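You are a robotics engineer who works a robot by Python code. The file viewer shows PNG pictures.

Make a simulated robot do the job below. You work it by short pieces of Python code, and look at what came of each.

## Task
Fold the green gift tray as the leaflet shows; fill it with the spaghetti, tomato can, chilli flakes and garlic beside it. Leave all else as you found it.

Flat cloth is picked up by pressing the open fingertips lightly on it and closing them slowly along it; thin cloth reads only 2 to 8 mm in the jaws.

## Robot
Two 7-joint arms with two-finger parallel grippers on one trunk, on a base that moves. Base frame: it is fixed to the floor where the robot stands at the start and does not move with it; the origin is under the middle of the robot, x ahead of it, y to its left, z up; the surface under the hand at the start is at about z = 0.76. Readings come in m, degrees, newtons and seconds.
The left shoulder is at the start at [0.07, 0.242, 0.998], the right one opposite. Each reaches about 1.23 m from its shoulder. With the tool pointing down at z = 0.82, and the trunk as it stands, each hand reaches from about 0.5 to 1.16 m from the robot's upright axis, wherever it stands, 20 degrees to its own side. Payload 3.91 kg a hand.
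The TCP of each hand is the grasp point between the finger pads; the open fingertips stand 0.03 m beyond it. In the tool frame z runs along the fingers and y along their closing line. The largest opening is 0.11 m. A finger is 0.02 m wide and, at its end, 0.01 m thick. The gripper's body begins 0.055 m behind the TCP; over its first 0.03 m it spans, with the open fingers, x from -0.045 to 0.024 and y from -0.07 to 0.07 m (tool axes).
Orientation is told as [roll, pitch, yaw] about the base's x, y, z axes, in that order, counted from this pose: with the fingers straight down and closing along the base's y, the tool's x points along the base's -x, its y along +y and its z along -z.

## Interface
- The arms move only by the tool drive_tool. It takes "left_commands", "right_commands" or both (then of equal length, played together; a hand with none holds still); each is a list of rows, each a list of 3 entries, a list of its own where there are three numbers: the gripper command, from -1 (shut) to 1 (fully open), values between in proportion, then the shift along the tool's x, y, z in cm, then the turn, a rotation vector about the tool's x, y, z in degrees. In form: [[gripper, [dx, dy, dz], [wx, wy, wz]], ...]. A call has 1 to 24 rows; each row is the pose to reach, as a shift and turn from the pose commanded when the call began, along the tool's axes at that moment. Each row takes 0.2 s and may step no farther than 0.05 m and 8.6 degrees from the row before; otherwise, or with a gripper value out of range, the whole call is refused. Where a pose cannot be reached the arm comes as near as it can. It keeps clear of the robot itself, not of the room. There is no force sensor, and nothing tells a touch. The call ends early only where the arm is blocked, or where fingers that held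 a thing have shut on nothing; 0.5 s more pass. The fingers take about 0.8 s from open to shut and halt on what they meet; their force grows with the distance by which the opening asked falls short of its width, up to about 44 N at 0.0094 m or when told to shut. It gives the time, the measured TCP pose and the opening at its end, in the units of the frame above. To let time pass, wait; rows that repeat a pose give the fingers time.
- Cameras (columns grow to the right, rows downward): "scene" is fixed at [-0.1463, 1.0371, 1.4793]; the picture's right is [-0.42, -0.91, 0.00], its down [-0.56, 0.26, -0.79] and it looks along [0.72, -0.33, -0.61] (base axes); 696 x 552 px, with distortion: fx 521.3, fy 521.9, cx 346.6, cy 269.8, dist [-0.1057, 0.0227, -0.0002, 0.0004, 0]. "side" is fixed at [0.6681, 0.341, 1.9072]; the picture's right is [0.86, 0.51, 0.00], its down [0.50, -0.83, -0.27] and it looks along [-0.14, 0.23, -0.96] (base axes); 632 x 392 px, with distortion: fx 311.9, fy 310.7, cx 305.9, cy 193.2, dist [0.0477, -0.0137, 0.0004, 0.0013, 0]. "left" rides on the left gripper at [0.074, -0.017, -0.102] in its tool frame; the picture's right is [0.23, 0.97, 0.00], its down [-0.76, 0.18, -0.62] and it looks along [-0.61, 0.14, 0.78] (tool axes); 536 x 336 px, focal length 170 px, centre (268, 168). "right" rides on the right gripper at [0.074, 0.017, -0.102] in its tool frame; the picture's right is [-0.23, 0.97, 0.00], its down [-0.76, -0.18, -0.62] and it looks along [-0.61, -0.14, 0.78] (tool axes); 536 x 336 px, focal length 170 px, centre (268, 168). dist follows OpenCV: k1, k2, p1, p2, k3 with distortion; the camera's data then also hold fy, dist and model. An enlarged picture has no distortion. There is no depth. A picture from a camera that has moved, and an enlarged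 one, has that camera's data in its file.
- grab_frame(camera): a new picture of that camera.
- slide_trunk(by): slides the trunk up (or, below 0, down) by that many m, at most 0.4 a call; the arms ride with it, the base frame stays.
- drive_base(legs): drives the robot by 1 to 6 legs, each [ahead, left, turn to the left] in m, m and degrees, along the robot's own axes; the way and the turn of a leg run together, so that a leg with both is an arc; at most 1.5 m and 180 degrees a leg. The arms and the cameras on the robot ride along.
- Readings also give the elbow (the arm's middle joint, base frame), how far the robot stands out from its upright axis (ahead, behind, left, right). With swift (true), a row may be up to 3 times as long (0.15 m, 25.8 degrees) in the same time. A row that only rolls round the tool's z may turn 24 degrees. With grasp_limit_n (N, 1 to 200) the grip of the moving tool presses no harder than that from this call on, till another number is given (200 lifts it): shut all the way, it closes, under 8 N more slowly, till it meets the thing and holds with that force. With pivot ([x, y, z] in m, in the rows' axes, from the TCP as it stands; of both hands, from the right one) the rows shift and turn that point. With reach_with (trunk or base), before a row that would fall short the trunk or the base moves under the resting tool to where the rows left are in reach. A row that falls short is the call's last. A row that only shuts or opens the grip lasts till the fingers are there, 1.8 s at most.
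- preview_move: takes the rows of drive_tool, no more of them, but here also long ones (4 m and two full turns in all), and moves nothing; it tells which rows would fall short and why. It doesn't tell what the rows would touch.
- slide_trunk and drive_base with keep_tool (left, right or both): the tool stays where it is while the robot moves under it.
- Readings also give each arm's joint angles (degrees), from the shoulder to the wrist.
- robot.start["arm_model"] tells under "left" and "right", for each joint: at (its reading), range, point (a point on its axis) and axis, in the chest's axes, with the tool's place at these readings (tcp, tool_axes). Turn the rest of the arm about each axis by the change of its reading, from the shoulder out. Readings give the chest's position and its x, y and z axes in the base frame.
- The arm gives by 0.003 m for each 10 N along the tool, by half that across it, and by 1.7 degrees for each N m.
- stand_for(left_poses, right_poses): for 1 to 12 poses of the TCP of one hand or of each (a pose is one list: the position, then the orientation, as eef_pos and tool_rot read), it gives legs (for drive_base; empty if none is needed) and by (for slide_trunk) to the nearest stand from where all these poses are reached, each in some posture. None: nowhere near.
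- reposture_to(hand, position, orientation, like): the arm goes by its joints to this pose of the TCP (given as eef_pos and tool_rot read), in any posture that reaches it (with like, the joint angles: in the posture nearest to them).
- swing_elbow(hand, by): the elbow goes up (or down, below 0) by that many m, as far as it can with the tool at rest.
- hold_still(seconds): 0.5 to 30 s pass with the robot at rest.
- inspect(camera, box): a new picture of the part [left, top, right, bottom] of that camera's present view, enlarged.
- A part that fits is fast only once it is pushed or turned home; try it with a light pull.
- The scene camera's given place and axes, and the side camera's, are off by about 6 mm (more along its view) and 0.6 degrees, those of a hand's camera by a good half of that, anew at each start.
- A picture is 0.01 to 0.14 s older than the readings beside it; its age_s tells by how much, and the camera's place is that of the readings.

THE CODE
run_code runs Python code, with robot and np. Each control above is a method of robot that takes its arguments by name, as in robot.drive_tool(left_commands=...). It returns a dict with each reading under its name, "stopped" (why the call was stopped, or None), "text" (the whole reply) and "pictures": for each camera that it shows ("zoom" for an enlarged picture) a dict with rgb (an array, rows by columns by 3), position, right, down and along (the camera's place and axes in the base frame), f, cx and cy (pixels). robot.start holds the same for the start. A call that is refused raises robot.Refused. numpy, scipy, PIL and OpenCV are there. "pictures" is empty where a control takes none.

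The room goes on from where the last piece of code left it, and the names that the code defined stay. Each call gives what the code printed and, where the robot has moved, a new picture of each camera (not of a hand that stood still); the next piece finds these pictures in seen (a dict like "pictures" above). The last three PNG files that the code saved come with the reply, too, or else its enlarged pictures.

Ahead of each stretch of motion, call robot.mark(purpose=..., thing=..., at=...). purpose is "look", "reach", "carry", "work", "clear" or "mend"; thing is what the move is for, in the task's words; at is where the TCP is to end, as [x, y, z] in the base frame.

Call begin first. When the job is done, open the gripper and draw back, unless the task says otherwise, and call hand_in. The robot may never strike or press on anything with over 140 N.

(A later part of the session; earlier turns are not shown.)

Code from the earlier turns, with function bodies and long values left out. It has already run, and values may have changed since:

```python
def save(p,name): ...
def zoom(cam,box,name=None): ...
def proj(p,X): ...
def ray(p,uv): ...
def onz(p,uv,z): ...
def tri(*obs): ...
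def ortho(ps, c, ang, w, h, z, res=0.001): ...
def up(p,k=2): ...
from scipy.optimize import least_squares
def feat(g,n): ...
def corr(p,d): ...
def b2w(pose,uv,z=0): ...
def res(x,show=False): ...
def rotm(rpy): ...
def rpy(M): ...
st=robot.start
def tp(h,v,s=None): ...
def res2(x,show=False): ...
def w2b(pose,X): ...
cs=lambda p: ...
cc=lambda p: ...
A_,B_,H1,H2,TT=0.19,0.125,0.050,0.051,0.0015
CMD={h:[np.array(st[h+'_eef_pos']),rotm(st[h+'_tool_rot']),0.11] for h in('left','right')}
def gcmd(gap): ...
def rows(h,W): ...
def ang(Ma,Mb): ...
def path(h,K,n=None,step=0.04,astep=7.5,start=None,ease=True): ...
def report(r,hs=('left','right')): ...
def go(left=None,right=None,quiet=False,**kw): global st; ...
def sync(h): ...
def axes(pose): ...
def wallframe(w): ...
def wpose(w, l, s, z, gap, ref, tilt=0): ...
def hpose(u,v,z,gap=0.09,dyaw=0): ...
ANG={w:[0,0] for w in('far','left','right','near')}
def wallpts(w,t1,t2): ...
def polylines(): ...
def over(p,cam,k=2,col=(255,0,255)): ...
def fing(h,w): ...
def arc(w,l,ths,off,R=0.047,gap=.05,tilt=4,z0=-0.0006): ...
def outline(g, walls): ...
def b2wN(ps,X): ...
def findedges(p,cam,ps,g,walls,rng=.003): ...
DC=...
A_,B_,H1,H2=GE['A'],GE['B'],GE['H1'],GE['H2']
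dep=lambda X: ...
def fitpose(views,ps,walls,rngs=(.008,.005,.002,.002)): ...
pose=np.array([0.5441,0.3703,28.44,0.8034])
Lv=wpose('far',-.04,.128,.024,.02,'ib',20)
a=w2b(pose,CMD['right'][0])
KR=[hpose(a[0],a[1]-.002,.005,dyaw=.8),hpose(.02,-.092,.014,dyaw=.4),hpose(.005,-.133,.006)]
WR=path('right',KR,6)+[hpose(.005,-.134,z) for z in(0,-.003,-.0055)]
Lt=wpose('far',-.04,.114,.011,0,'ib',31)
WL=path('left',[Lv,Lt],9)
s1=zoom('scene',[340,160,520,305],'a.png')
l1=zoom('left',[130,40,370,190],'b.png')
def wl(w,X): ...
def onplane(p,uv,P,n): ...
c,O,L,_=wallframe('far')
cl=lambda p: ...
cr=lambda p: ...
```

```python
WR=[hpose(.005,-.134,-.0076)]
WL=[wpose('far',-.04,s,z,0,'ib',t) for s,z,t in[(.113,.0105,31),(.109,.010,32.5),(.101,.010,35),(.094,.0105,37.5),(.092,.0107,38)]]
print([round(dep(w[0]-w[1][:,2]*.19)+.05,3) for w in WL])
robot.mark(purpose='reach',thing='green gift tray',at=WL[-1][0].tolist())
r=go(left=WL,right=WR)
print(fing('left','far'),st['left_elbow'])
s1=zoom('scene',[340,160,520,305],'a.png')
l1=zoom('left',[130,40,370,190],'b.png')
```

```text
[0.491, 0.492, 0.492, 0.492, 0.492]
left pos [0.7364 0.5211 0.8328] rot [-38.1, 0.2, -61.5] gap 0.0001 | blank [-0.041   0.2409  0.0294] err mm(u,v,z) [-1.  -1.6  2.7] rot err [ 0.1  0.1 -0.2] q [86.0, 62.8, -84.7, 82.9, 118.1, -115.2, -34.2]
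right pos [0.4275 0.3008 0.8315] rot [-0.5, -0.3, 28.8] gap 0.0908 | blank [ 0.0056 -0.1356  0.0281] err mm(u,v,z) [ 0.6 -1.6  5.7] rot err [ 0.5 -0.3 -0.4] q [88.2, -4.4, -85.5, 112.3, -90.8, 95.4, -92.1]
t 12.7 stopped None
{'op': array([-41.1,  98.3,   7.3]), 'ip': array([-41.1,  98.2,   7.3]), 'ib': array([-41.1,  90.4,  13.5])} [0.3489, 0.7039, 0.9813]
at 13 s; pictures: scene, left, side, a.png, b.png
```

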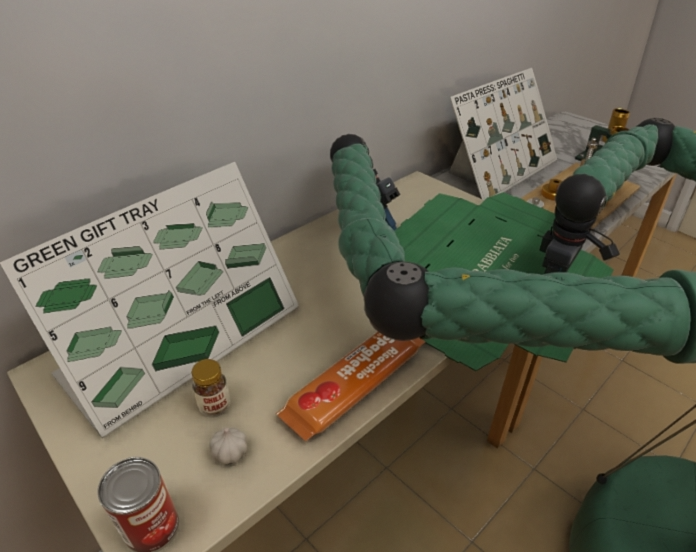

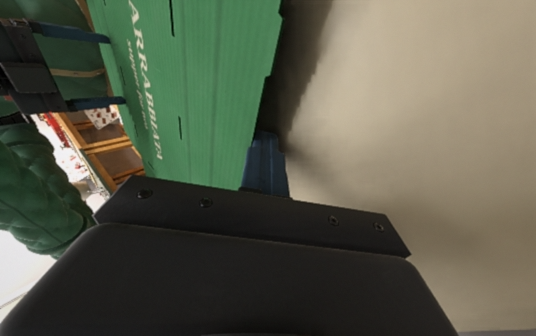

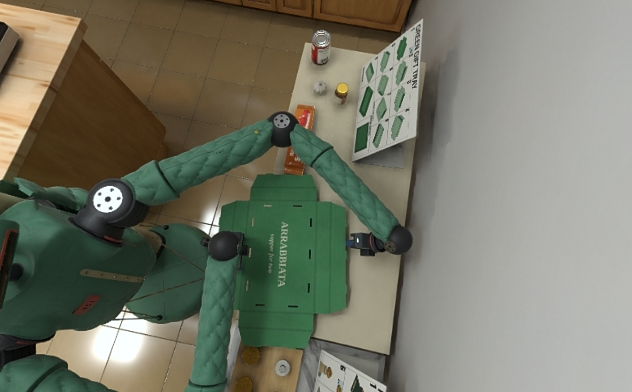

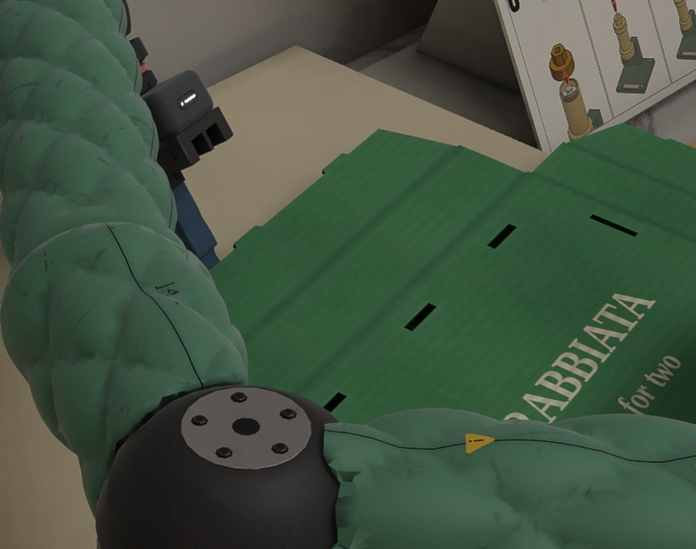

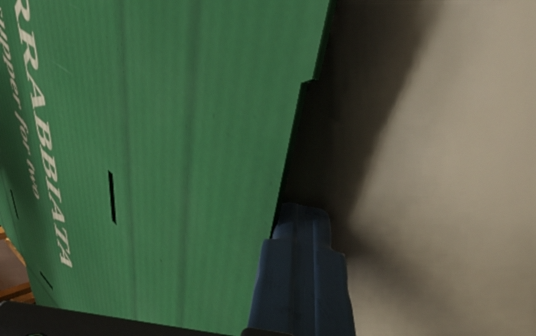

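```python
print(wl('far',onplane(cc(s1),(379,129),c+L*.1665,L)),wl('far',onplane(cl(l1),(301,83),c-L*.0947,L)))
KR=[hpose(.006,-.133,.004),hpose(.04,-.08,.02),hpose(.075,-.027,.012)]
WR=path('right',KR,6)+[hpose(.075,-.025,z) for z in(.003,-.005,-.010)]
WL=[CMD['left']]*6+[wpose('far',-.04,s,z,0,'ib',38) for s,z in[(.091,.0107),(.088,.0107),(.085,.011)]]
robot.mark(purpose='work',thing='green gift tray',at=WR[-1][0].tolist())
r=go(left=WL,right=WR)
print(fing('left','far'),st['left_elbow'])
s1=zoom('scene',[340,160,520,305],'a.png')
l1=zoom('left',[130,40,370,190],'b.png')
```

```text
[166.5  99.4  32.1] [-94.7 103.8  30.9]
left pos [0.7307 0.5177 0.8332] rot [-37.9, 0.2, -61.5] gap 0.0001 | blank [-0.0407  0.2343  0.0298] err mm(u,v,z) [-0.7 -1.2  2.8] rot err [-0.1  0.1 -0.2] q [90.1, 63.5, -90.2, 84.2, 119.9, -113.4, -34.4]
right pos [0.5569 0.2927 0.8322] rot [0.0, -0.1, 28.8] gap 0.0909 | blank [ 0.0743 -0.0257  0.0288] err mm(u,v,z) [-0.7 -0.7  8.8] rot err [-0.  -0.1 -0.4] q [88.6, 0.2, -84.9, 101.9, -91.0, 95.0, -107.2]
t 14.9 stopped None
{'op': array([-40.8,  91.8,   7.6]), 'ip': array([-40.8,  91.7,   7.7]), 'ib': array([-40.8,  83.8,  13.8])} [0.3414, 0.7105, 0.9965]
at 15 s; pictures: scene, right, left, side, a.png, b.png
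```

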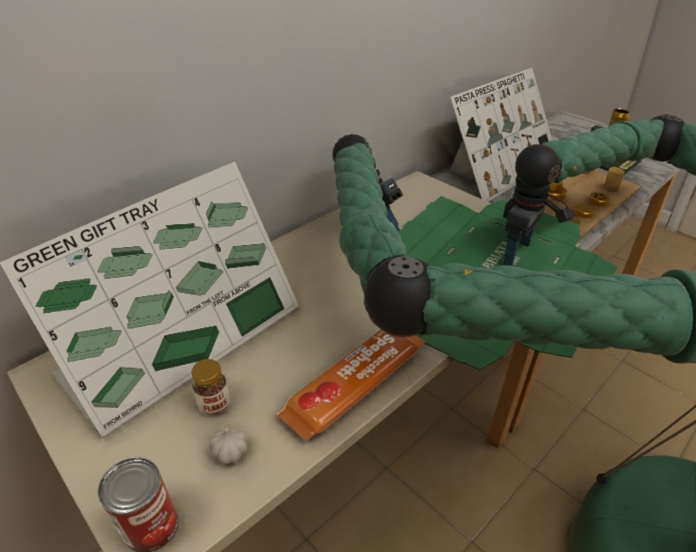

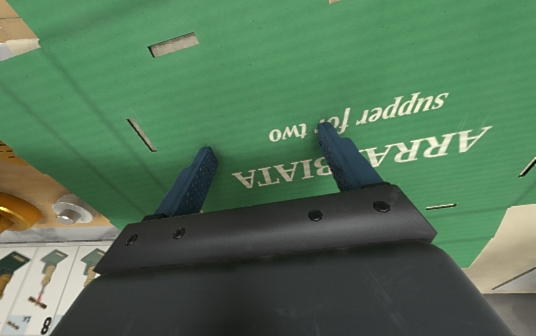

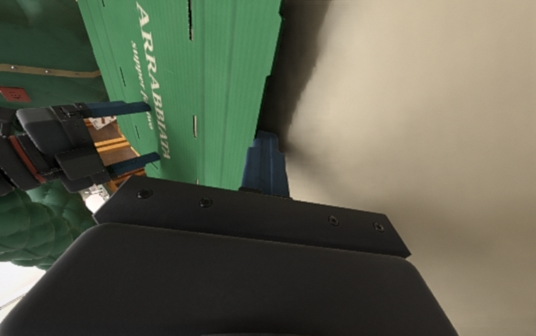

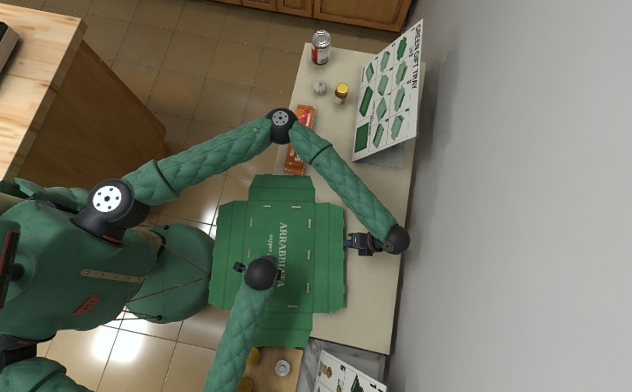

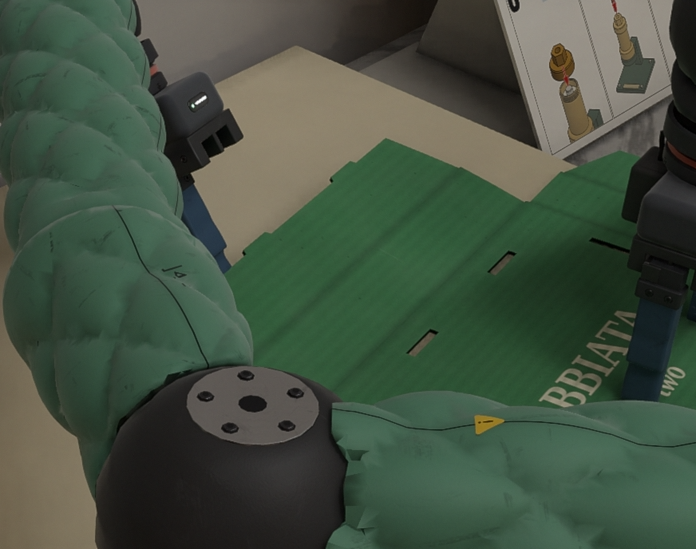

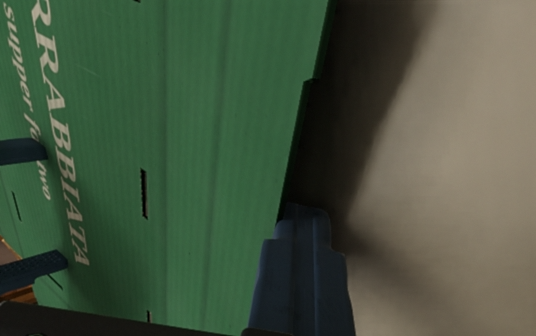

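```python
WS={'far':'slots','left':'flat','right':'flat','near':'flat'}
def views():
    vs=[('side',zoom('side',b)) for b in([205,170,363,268],[205,255,363,353])]
    vr=[('right',zoom('right',b)) for b in([0,0,268,168],[268,0,536,168],[330,110,536,240])]
    return vs,vr
vs,vr=views()
pf=fitpose(vs+[('scene',s1)],pose,WS); ph=fitpose(vr,pf,WS,(.004,.003,.002))
print(w2b(pose,np.r_[pf[:2],pf[3]])*1000,w2b(pose,np.r_[ph[:2],ph[3]])*1000)
def angles(w,q,uvw,uvf,end,ps=None):
    global pose
    keep=pose; pose=keep if ps is None else ps
    a=((A_ if w in('far','near') else B_)-.0015)
    def f(x):
        W,F=wallpts(w,*x); return np.r_[proj(q,W(end*a,H1,0))-uvw,proj(q,F(end*(a-.021),H2,0))-uvf]
    S=min([least_squares(f,x0) for x0 in([10,10],[40,80],[90,140])],key=lambda s:s.cost); pose=keep
    return S.x.round(1),S.fun.round(1)
print(angles('far',cc(s1),(462,170),(386,140),1,pf))
pose=ph.copy(); print(fing('left','far'))
save(vs[0][1],'a.png')
```

```text
fit [ 0.5407  0.3672 28.7591  0.8034] 300 0.08658215771320577
fit [ 0.5407  0.3669 28.7132  0.8034] 66 0.17362843721928525
[ 1.1557 -4.4571  0.    ] [ 1.3198 -4.6374  0.    ]
(array([ 10.7, 368.4]), array([-1.8, -0.4, -1.4, -0.7]))
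{'op': array([-41.1,  96.6,   7.6]), 'ip': array([-41.1,  96.5,   7.7]), 'ib': array([-41.1,  88.6,  13.8])}
at 15 s; pictures: a.png
```

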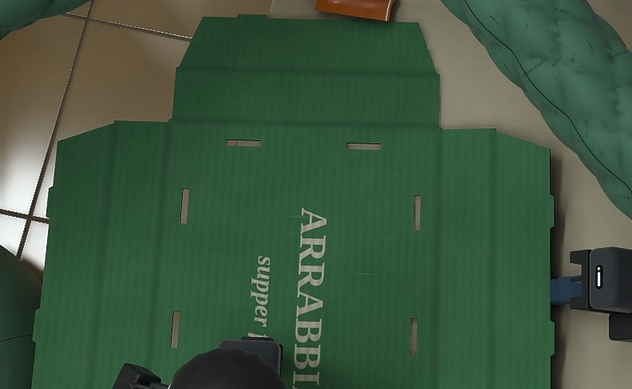

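```python
def cont(t1,t2,al,e):
    a=np.radians(t1);f=np.radians(t1+t2);A=np.radians(al)
    T=H1*np.array([np.cos(a),np.sin(a)])+H2*np.array([np.cos(f),np.sin(f)])+TT*np.array([np.sin(f),-np.cos(f)])
    if t1+t2<90-al: return T-e*np.array([np.sin(A),np.cos(A)])
    if t1+t2<180-al: return T-e*np.array([np.cos(f),np.sin(f)])
    return T-(e+.01)*np.array([np.cos(f),np.sin(f)])-.01*np.array([np.cos(A),-np.sin(A)])
def sweep(w,K,off,e=.015):
    out=[]
    for l,t1,t2,al,g in K:
        s,z=cont(t1,t2,al,e); out.append(wpose(w,l,s-off[0],z-off[1],g,'ib',al))
    return out
offL=(-.0013,.0024)
print(cont(10.7,8.4,38,.015))
W=sweep('far',[(-.0404,*k) for k in[(11,13,35,0),(12,22,29,0),(13,33,22,0),(14,45,14,0),(15,58,7,.01),(17,70,2,.025),(20,80,0,.04),(25,88,0,.05),(30,92,0,.05)]],offL)
robot.mark(purpose='work',thing='green gift tray',at=W[-1][0].tolist())
r=go(left=W)
print(fing('left','far'),st['left_elbow'])
ANG['far']=[30,92]
s1=zoom('scene',[340,160,520,305]);save(over(s1,'scene'),'a.png')
l1=zoom('left',[130,40,370,190]);save(over(l1,'left'),'b.png')
```

```text
[0.0891 0.0129]
left pos [0.6832 0.4927 0.8907] rot [-0.4, 0.0, -61.1] gap 0.0489 | blank [-0.0418  0.1854  0.0873] err mm(u,v,z) [-1.4 -0.6  4.5] rot err [ 0.4 -0.  -0.2] q [93.1, 73.6, -84.3, 109.5, 93.7, -97.9, -24.9]
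right pos [0.5558 0.2924 0.8336] rot [0.0, 0.0, 28.9] gap 0.0911 | blank [ 0.0726 -0.0225  0.0302] err mm(u,v,z) [-0.9 -1.8 10.2] rot err [ 0.   0.  -0.5] q [88.0, 0.2, -85.5, 101.8, -91.5, 94.6, -107.4]
t 17.1 stopped None
{'op': array([-41.9,  85.5,  58.6]), 'ip': array([-41.7,  36.6,  59. ]), 'ib': array([-41.7,  26.6,  59. ])} [0.2578, 0.7527, 1.0156]
at 17 s; pictures: scene, left, side, a.png, b.png
```

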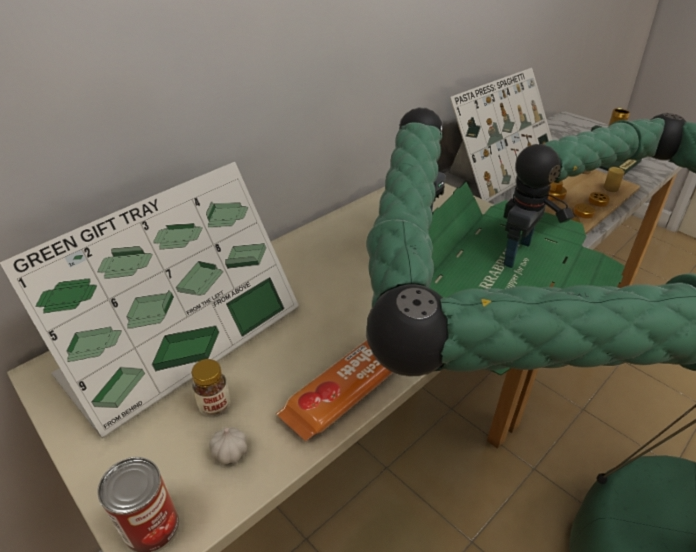

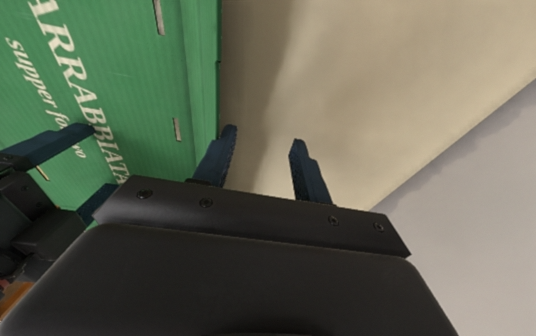

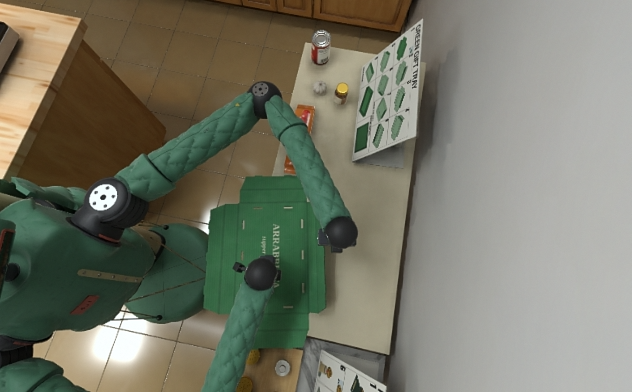

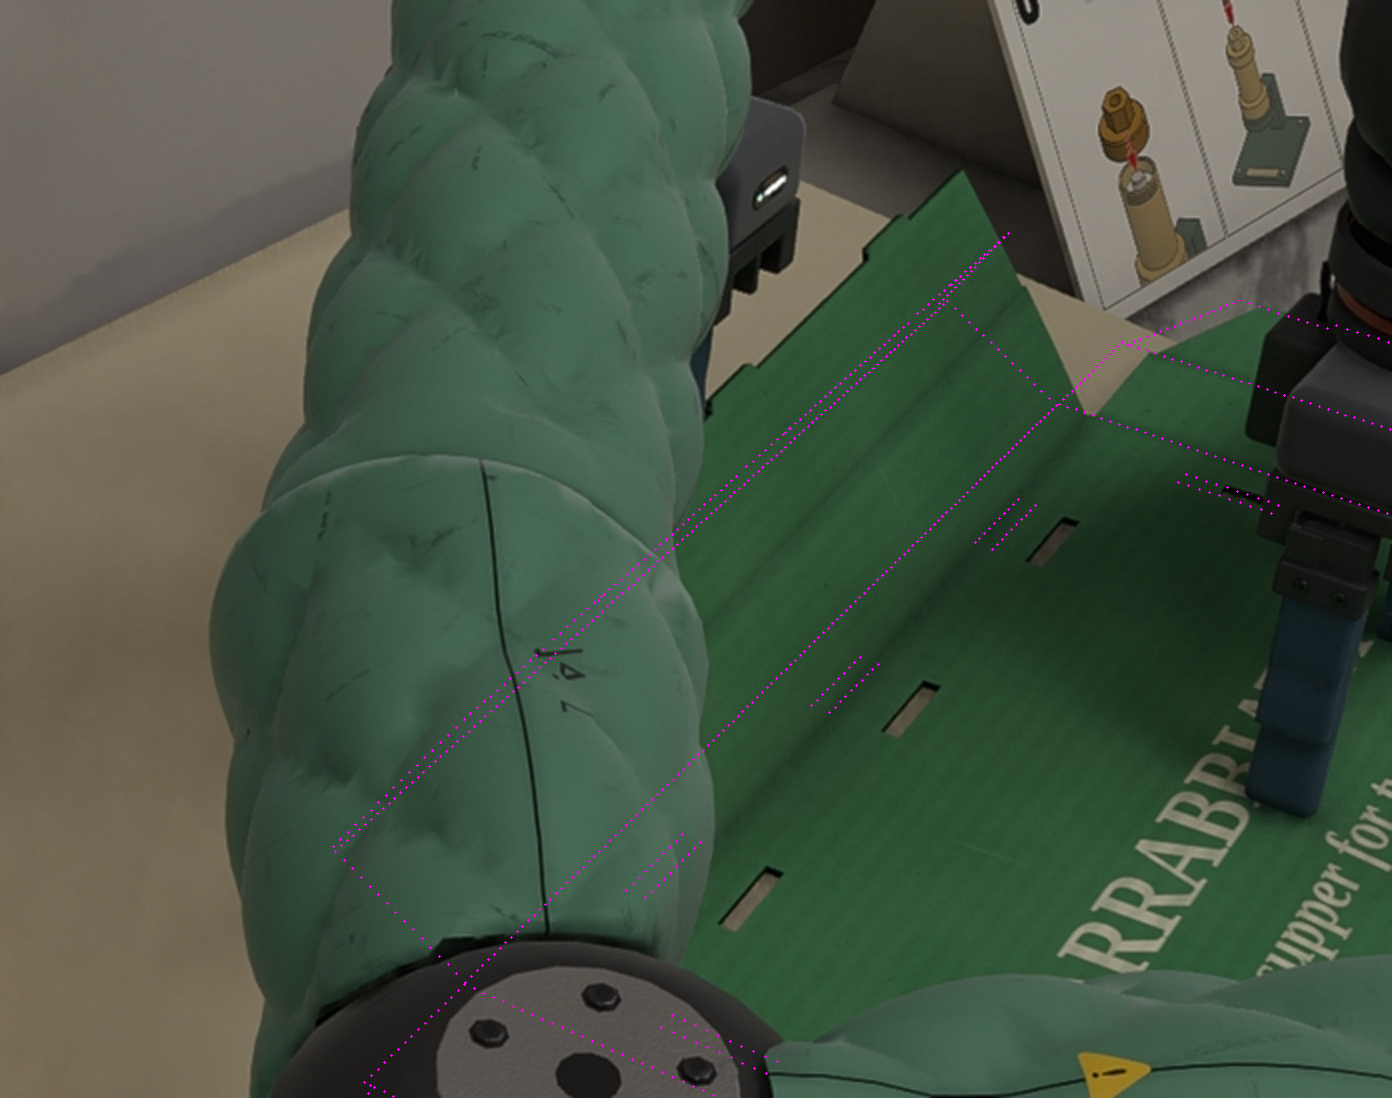

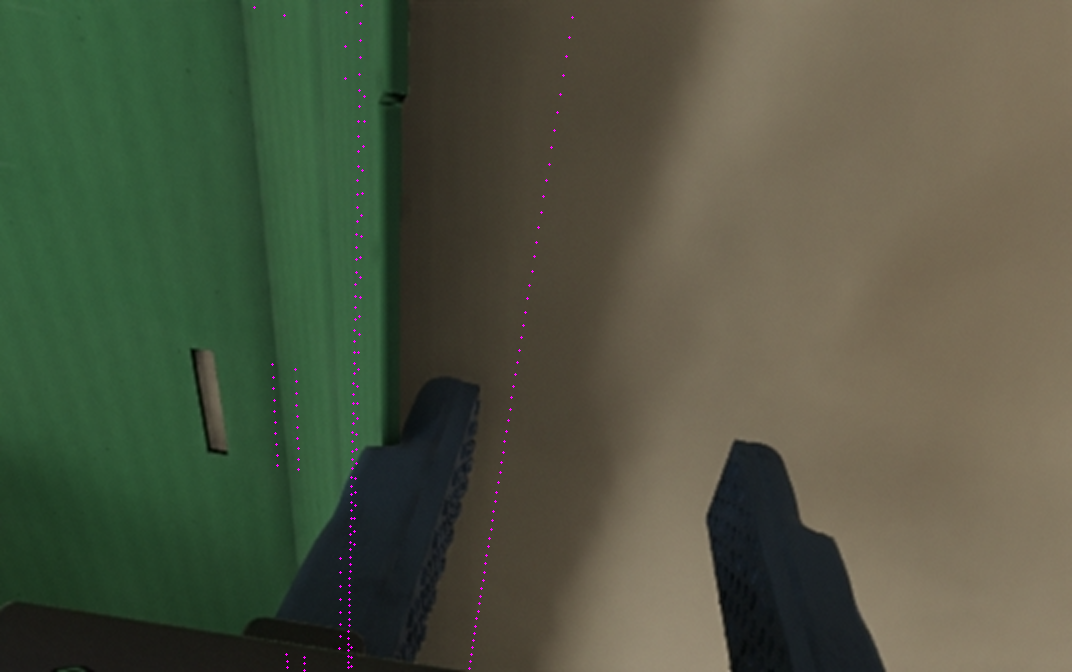

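```python
vs,vr=views()
save(up(vs[0][1]),'a.png'); save(up(vs[1][1]),'b.png'); save(up(robot.grab_frame(camera='right')['pictures']['right']),'c.png')
def pose_from(q,obs):
    f=lambda x:np.concatenate([proj(q,b2w(np.r_[x,.8034],b))-uv for b,uv in obs])
    return np.r_[least_squares(f,pose[:3],x_scale=[.001,.001,.2]).x,.8034]
p0=pose_from(cc(s1),[((.1097,.1047),(526,271)),((0,.1047),(455,354)),((-.1097,.1047),(375,449))])
pf=fitpose(vs+[('scene',s1)],p0,WS); ph=fitpose(vr,pf,WS,(.004,.003,.002))
print(w2b(pose,np.r_[pf[:2],pf[3]])*1000,w2b(pose,np.r_[ph[:2],ph[3]])*1000,dep(np.r_[pf[:2],0]))
print(angles('far',cc(s1),(513,144),(481,85),1,pf))
print(st['text'])
```

```text
fit [ 0.5246  0.352  31.4325  0.8034] 293 0.11302449858688032
fit [ 0.5248  0.3502 31.1844  0.8034] 46 0.12198266996337737
[  5.412  -21.2742   0.    ] [  7.017  -21.9596   0.    ] 0.07021937759750593
(array([55.9, 10.5]), array([-0.4, -0.5, -0.1, -1. ]))
time_s: 17.1
left_eef_pos: [0.6832, 0.4927, 0.8907]
left_tool_rot: [-0.4, 0.0, -61.1]
left_finger_gap: 0.0489
left_joint angles: [93.1, 73.6, -84.3, 109.5, 93.7, -97.9, -24.9]
left_elbow: [0.2578, 0.7527, 1.0156]
right_eef_pos: [0.5558, 0.2924, 0.8336]
right_tool_rot: [0.0, 0.0, 28.9]
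right_finger_gap: 0.0911
right_joint angles: [88.0, 0.2, -85.5, 101.8, -91.5, 94.6, -107.4]
right_elbow: [0.6103, -0.209, 0.9864]
left joints allow a turn about the tool's z of: [140.0, -190.0]
trunk travel left (down, up): [-0.443, 0.497]
robot x, y, heading: [-0.0001, 0.0017, 0.2]
stands out: [0.746, 0.27, 0.84, 0.307]
chest position: [0.0078, 0.0036, 1.0025]
chest axes: [[1.0, -0.0002, -0.0073], [0.0001, 1.0, -0.0043], [0.0073, 0.0043, 1.0]]
at 17 s; pictures: a.png, b.png, c.png
```

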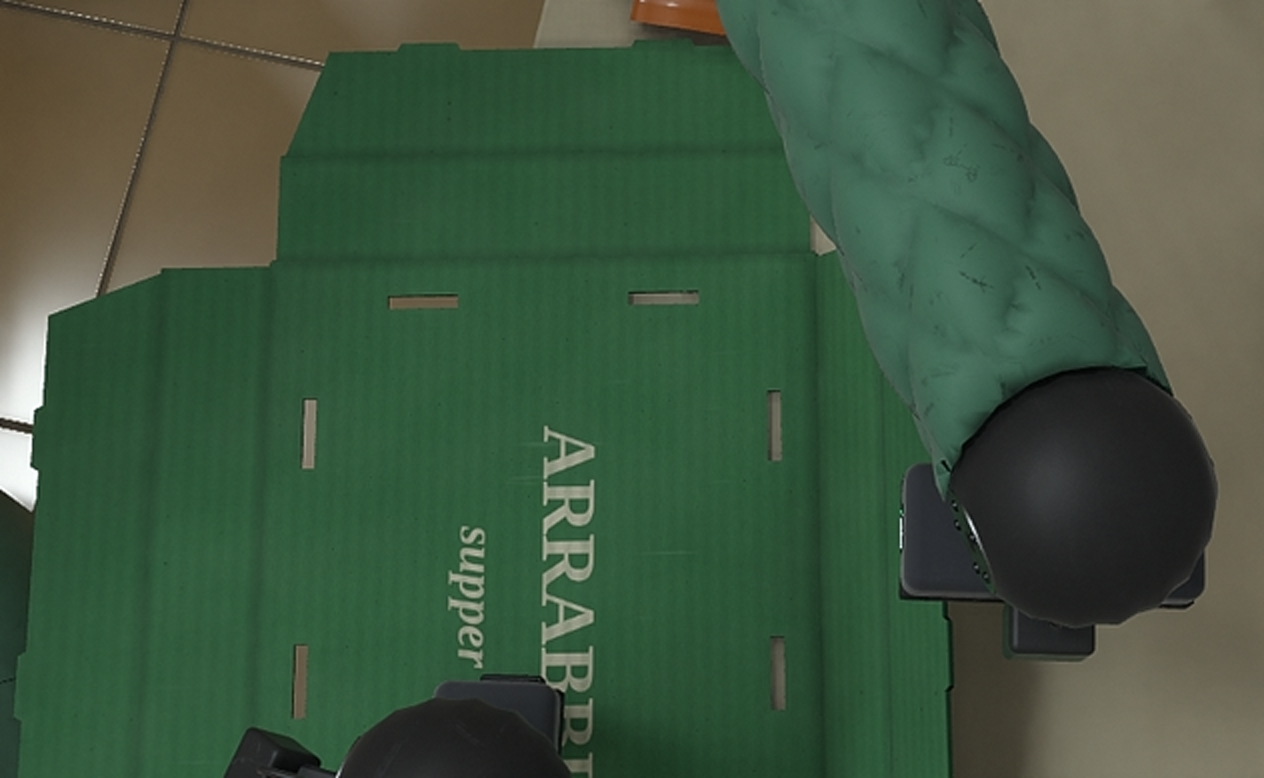

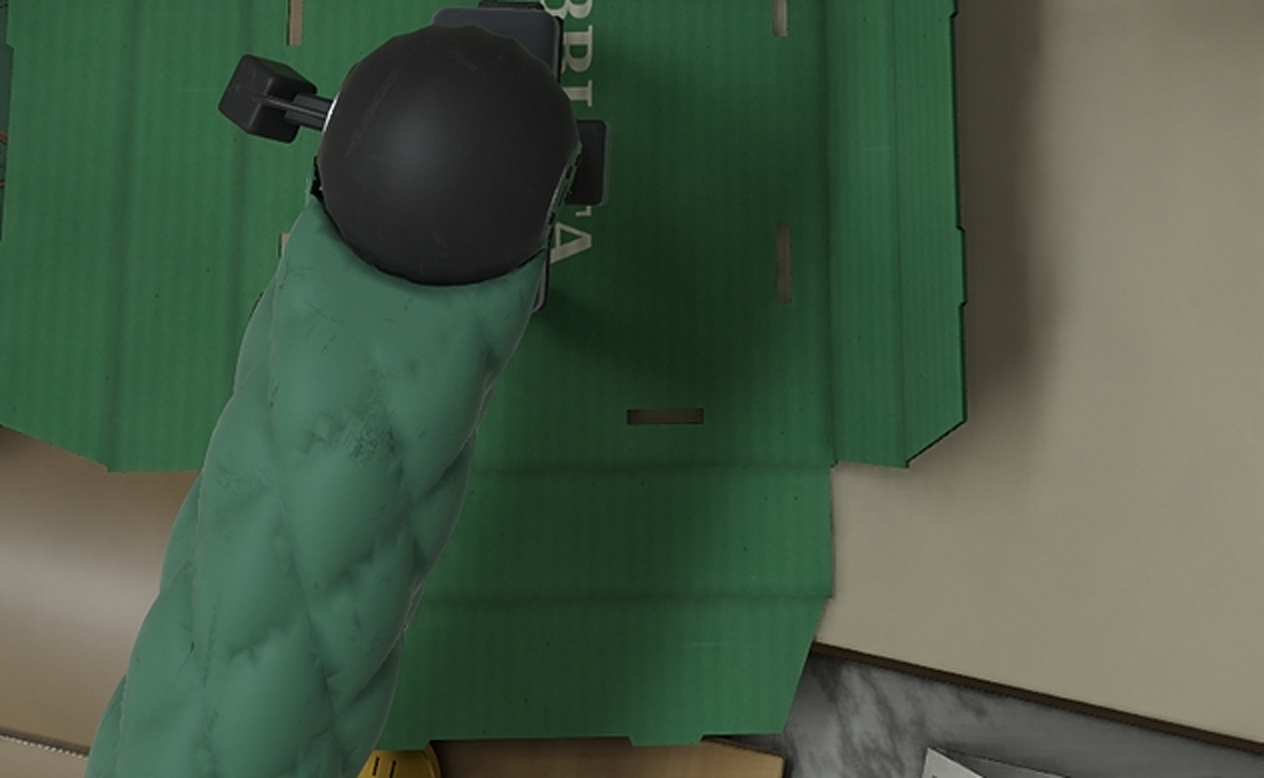

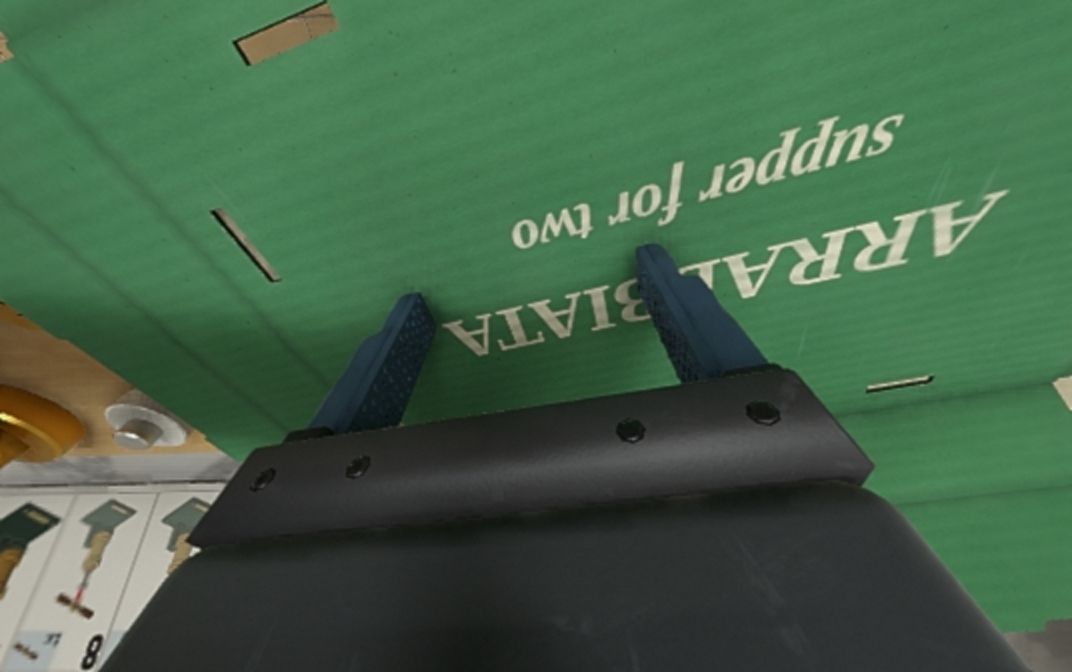

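```python
pose=np.array([0.5246,0.3512,31.38,0.8034]); print(fing('left','far'))
def wp(w,l,s,z,g,ref,t,off): return wpose(w,l,s-off[0],z-off[1],g,ref,t)
K=[wp('far',-.038,.057,.076,.05,'ib',5,offL),wp('far',-.041,.059,.094,.048,'ib',14,offL),wp('far',-.065,.078,.079,.04,'mid',43,offL)]
W=path('left',K)
print(len(W),robot.preview_move(left_commands=rows('left',W))['text'])
robot.mark(purpose='reach',thing='green gift tray',at=W[-1][0].tolist())
r=go(left=W)
print(fing('left','far'),st['left_elbow'])
ANG['far']=[44,2]
s1=zoom('scene',[340,160,520,305]);save(over(s1,'scene'),'a.png')
```

```text
{'op': array([-37.2, 109.2,  58.6]), 'ip': array([-39.3,  60.3,  59. ]), 'ib': array([-39.7,  50.3,  59. ])}
8 every row is in reach
left pos [0.6807 0.5222 0.9018] rot [-43.0, -0.1, -58.7] gap 0.0395 | blank [-0.0647  0.2223  0.0984] err mm(u,v,z) [ 0.3 -1.6  1.4] rot err [ 0.  -0.   0.1] q [99.5, 68.1, -97.6, 89.4, 129.8, -115.2, -29.0]
right pos [0.556  0.2927 0.8336] rot [0.0, 0.0, 28.8] gap 0.091 | blank [ 0.0663 -0.0037  0.0302] err mm(u,v,z) [-1.2 -1.4 10.2] rot err [ 0.   0.  -0.4] q [88.3, 0.3, -85.7, 101.9, -91.3, 94.3, -107.4]
t 20.1 stopped None
{'op': array([-64.7,  92.2,  64.5]), 'ip': array([-64.7,  63.3,  91.4]), 'ib': array([-64.8,  56. ,  98.2])} [0.3022, 0.7323, 1.0379]
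at 20 s; pictures: scene, left, side, a.png
```

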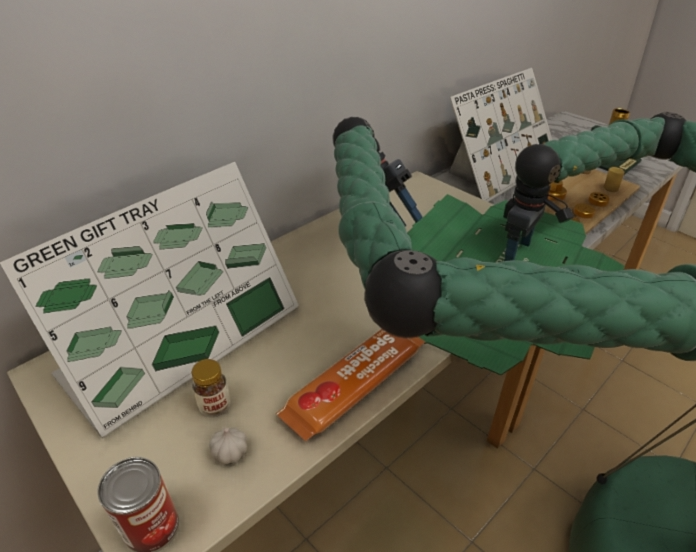

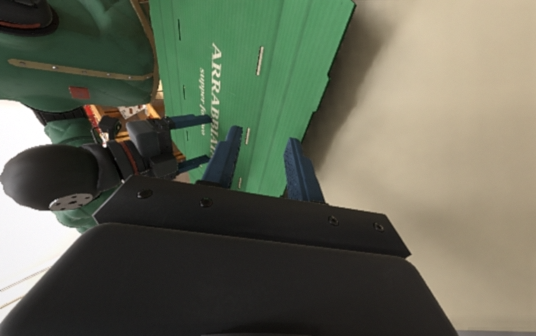

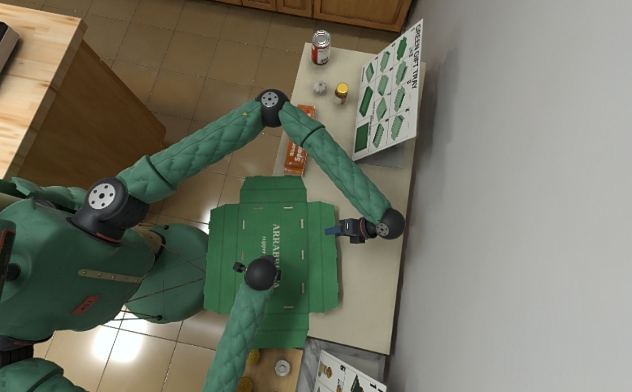

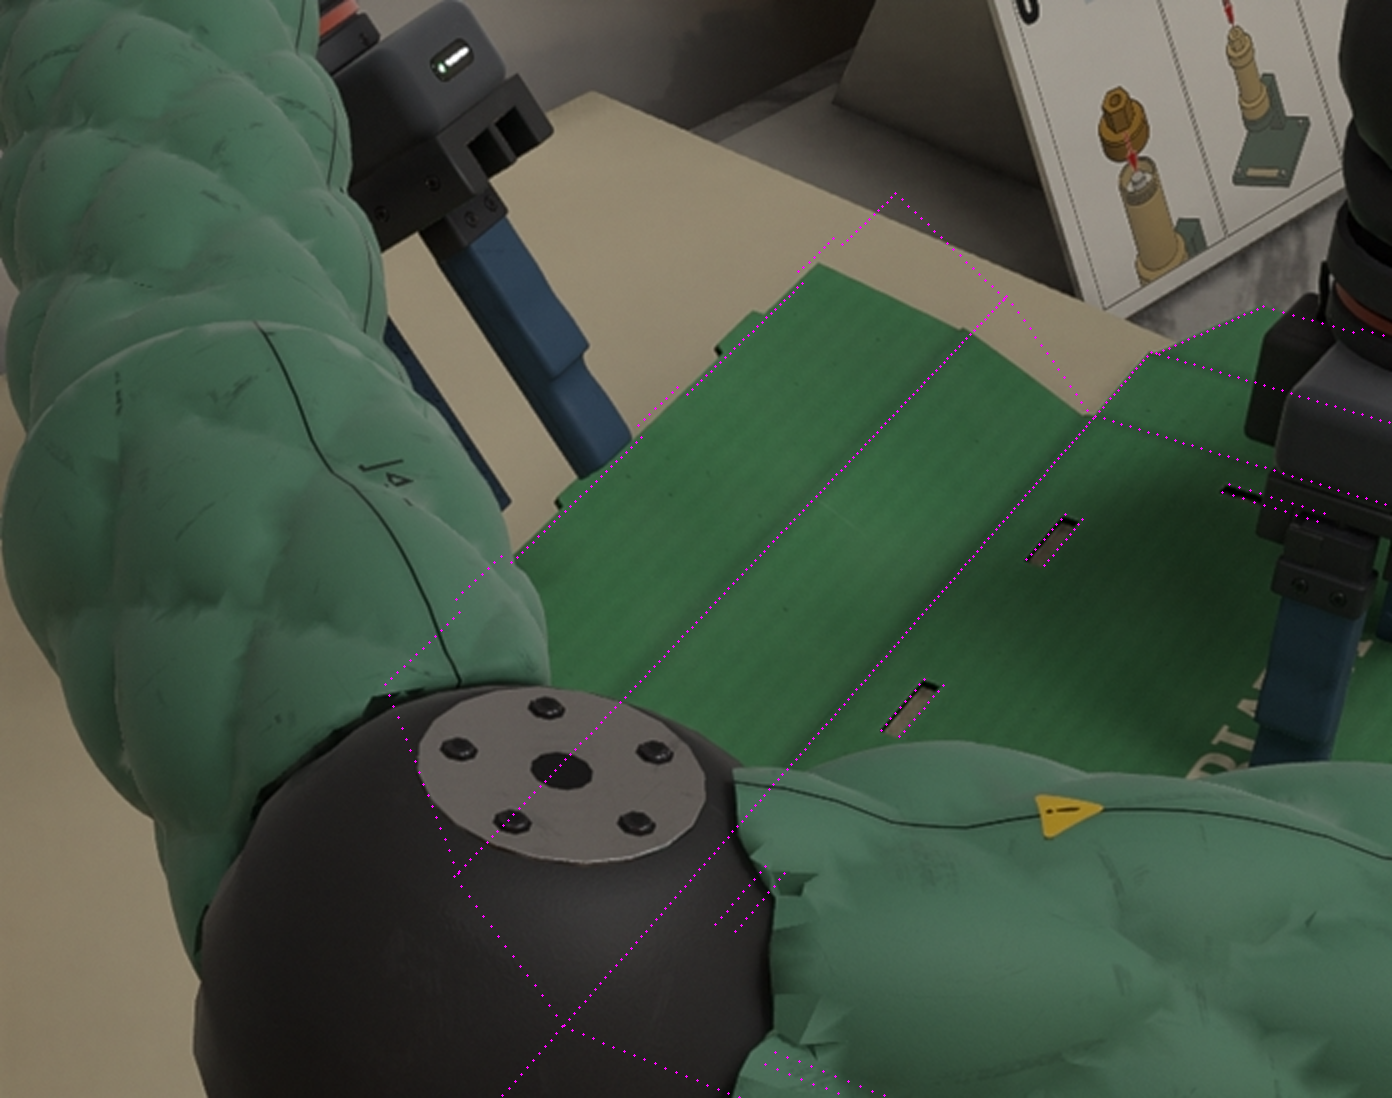

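```python
print(angles('far',cc(s1),(481,165),(408,133),1,pf))
print(st['chest position'],st['chest axes'])
```

```text
(array([ 22.3, 360.9]), array([ 0.8,  0.6, -0.4, -0.3]))
[0.0074, 0.0042, 1.0023] [[1.0, 0.0, -0.008], [0.0, 1.0, -0.0046], [0.008, 0.0046, 1.0]]
at 20 s; pictures: none, as the robot has not moved
```

```python
def pinch(w,l,t1,phi,g,off,r0=.015):
    a=np.radians(t1);f=np.radians(phi)
    return wp(w,l,H1*np.cos(a)+r0*np.cos(f),H1*np.sin(a)+r0*np.sin(f),g,'mid',90-phi,off)
offL=(-.0014,.0017)
K=[wp('far',-.073,.103,.042,.04,'op',44,offL),wp('far',-.079,.090,.026,.04,'op',45,offL),pinch('far',-.08,33,45,.04,offL)]
W=path('left',K,step=.016)+[pinch('far',-.08,33,45,0,offL)]
ph_=np.r_[49,np.linspace(56,141,12),145]
W2=[pinch('far',-.08,np.interp(p,[45,145],[33,26]),p,0,offL) for p in ph_]
print(len(W),robot.preview_move(left_commands=rows('left',W+W2))['text'],[round(dep(w[0]-w[1][:,2]*.19)+.05,3) for w in W])
robot.mark(purpose='reach',thing='green gift tray',at=W[-1][0].tolist())
r=go(left=W)
print(fing('left','far'),st['left_elbow'])
ANG['far']=[33,12]
s1=zoom('scene',[340,160,520,305]);save(over(s1,'scene',1),'a.png')
```

```text
7 every row is in reach [0.455, 0.461, 0.458, 0.447, 0.433, 0.428, 0.428]
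left pos [0.6517 0.5215 0.8602] rot [-45.4, 0.0, -58.7] gap 0.002 | blank [-0.0792  0.1972  0.0568] err mm(u,v,z) [ 0.8 -2.4  0.8] rot err [0.4 0.1 0.1] q [97.1, 70.6, -99.1, 92.9, 130.1, -112.9, -29.5]
right pos [0.5561 0.2927 0.8336] rot [0.0, -0.1, 28.8] gap 0.091 | blank [ 0.0663 -0.0036  0.0302] err mm(u,v,z) [-1.1 -1.3 10.2] rot err [-0.  -0.1 -0.4] q [88.3, 0.3, -85.7, 101.9, -91.3, 94.3, -107.4]
t 22.2 stopped None
{'op': array([-79.2,  52.4,  36.5]), 'ip': array([-79.2,  51. ,  37.9]), 'ib': array([-79.2,  44. ,  45.1])} [0.2797, 0.7409, 1.0225]
at 22 s; pictures: scene, left, side, a.png
```

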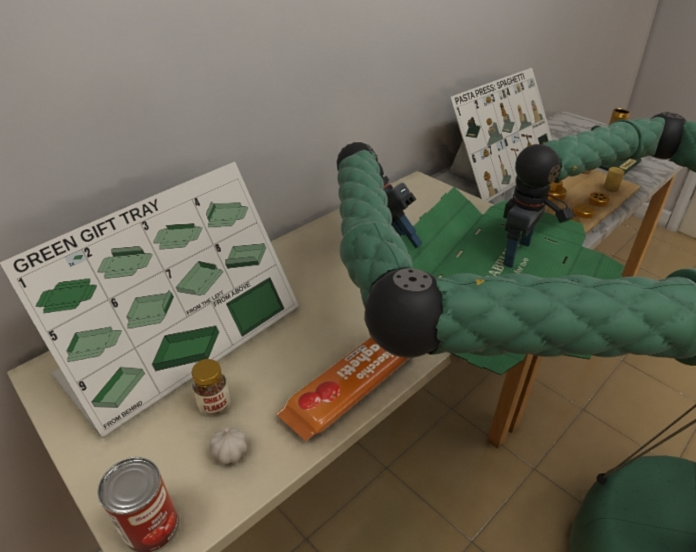

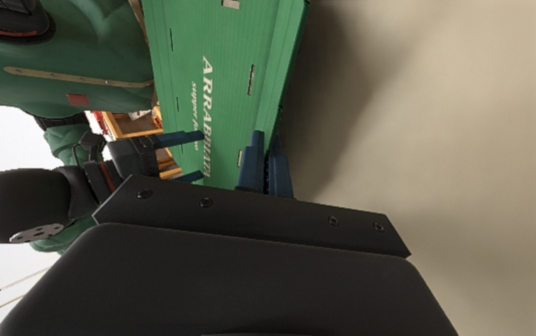

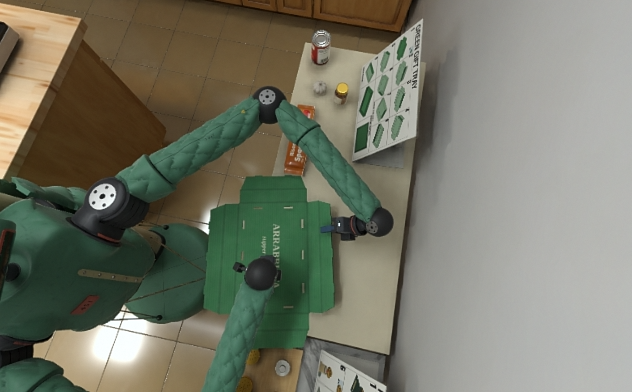

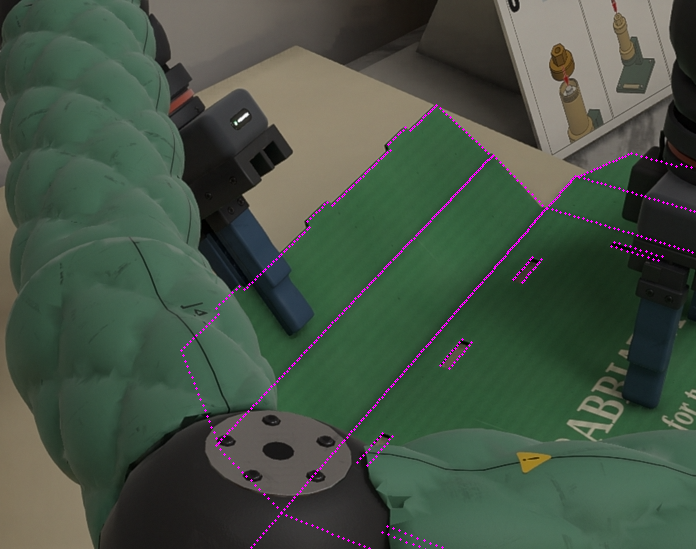

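```python
W2=[pinch('far',-.08,np.interp(p,[45,145],[33,26]),p,0,(np.interp(p,[45,90],[-.0024,-.0016]),np.interp(p,[45,90],[.001,.0017])),.0135) for p in ph_]
robot.mark(purpose='work',thing='green gift tray',at=W2[-1][0].tolist())
r=go(left=W2)
print(fing('left','far'),st['left_elbow'])
ANG['far']=[26,119]
s1=zoom('scene',[340,160,520,305]);save(over(s1,'scene',1),'a.png')
s2=zoom('side',[250,180,400,330]);save(over(s2,'side',2),'b.png')
```

```text
left pos [0.5981 0.4898 0.8504] rot [55.6, 0.2, -58.3] gap 0.002 | blank [-0.0801  0.1349  0.047 ] err mm(u,v,z) [-0.1 -0.4  3.2] rot err [-0.6  0.4 -0. ] q [94.5, 87.2, -100.6, 140.6, 29.2, -84.0, 0.6]
right pos [0.5565 0.2938 0.8331] rot [0.0, -0.1, 28.9] gap 0.091 | blank [ 0.0656 -0.0027  0.0297] err mm(u,v,z) [-1.9 -0.4  9.7] rot err [-0.  -0.1 -0.5] q [88.3, 0.2, -85.7, 101.6, -91.3, 94.3, -107.6]
t 25.5 stopped None
{'op': array([-80.3,  36.1,  32.4]), 'ip': array([-80.3,  35. ,  30.7]), 'ib': array([-80.2,  29.3,  22.5])} [0.1315, 0.7819, 1.0023]
at 25 s; pictures: scene, left, side, a.png, b.png
```

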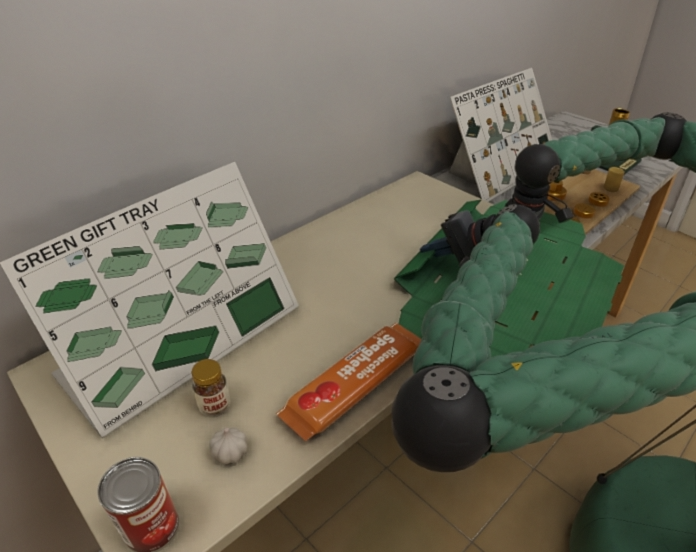

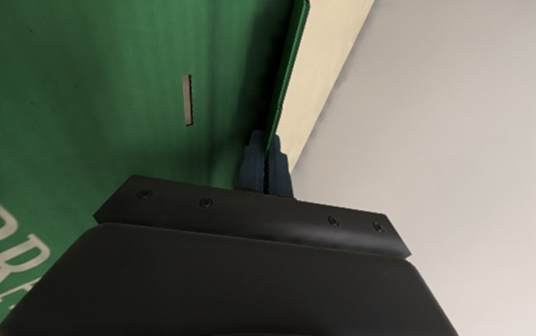

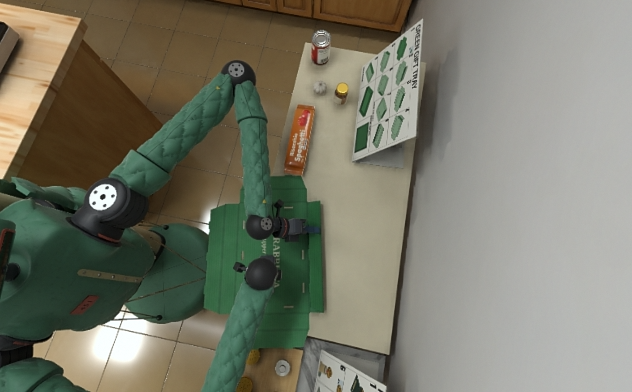

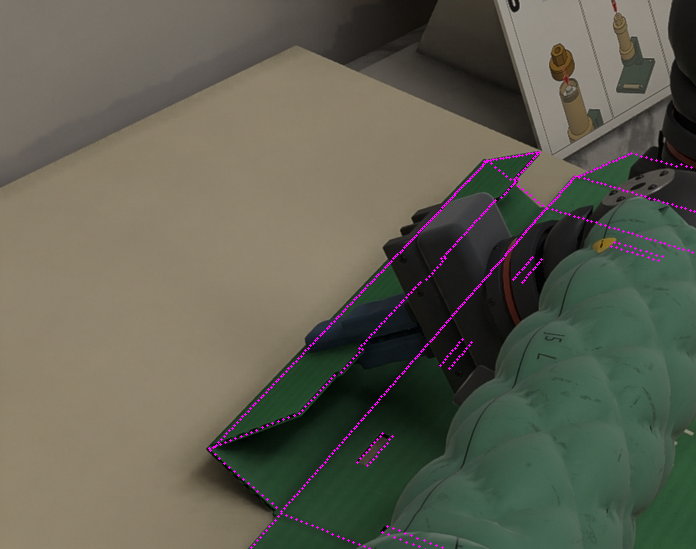

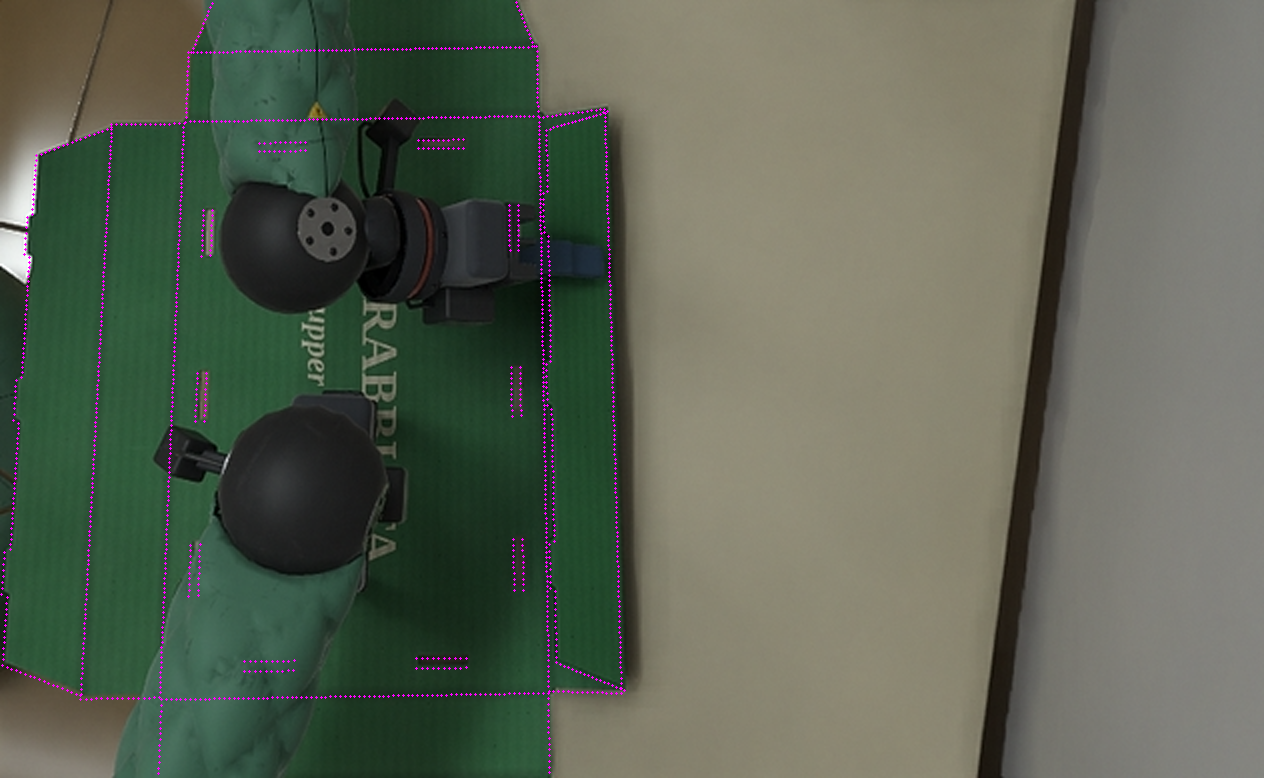

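```python
K=[pinch('far',-.08,26,138,.014,offL,.0135),pinch('far',-.08,26,130,.026,offL,.0135),pinch('far',-.079,26,122,.036,offL,.018),pinch('far',-.074,26,114,.04,offL,.032),pinch('far',-.064,26,106,.04,offL,.05),pinch('far',-.052,26,98,.04,offL,.061),wp('far',-.042,.035,.083,.04,'ib',-2,offL),wp('far',-.036,.055,.08,.04,'ib',0,offL)]
robot.mark(purpose='work',thing='green gift tray',at=K[-1][0].tolist())
r=go(left=K)
print(fing('left','far'),st['left_elbow'])
ANG['far']=[22,75]
s1=zoom('scene',[340,160,520,305]);save(over(s1,'scene',2),'a.png')
```

```text
left pos [0.6839 0.4904 0.9128] rot [-0.3, 0.0, -58.7] gap 0.0402 | blank [-0.0359  0.2085  0.1094] err mm(u,v,z) [ 0.1 -2.1  2.6] rot err [0.3 0.  0.1] q [103.7, 73.3, -94.3, 109.6, 96.4, -96.8, -22.2]
right pos [0.556  0.2939 0.8331] rot [0.0, 0.0, 28.9] gap 0.0911 | blank [ 0.0653 -0.003   0.0297] err mm(u,v,z) [-2.2 -0.8  9.7] rot err [ 0.   0.  -0.5] q [88.3, 0.2, -85.7, 101.8, -91.3, 94.4, -107.4]
t 27.4 stopped None
{'op': array([-35.9, 104.3,  80.8]), 'ip': array([-35.9,  64.1,  81. ]), 'ib': array([-35.9,  54.1,  81.1])} [0.2552, 0.7483, 1.0473]
at 27 s; pictures: scene, left, side, a.png
```

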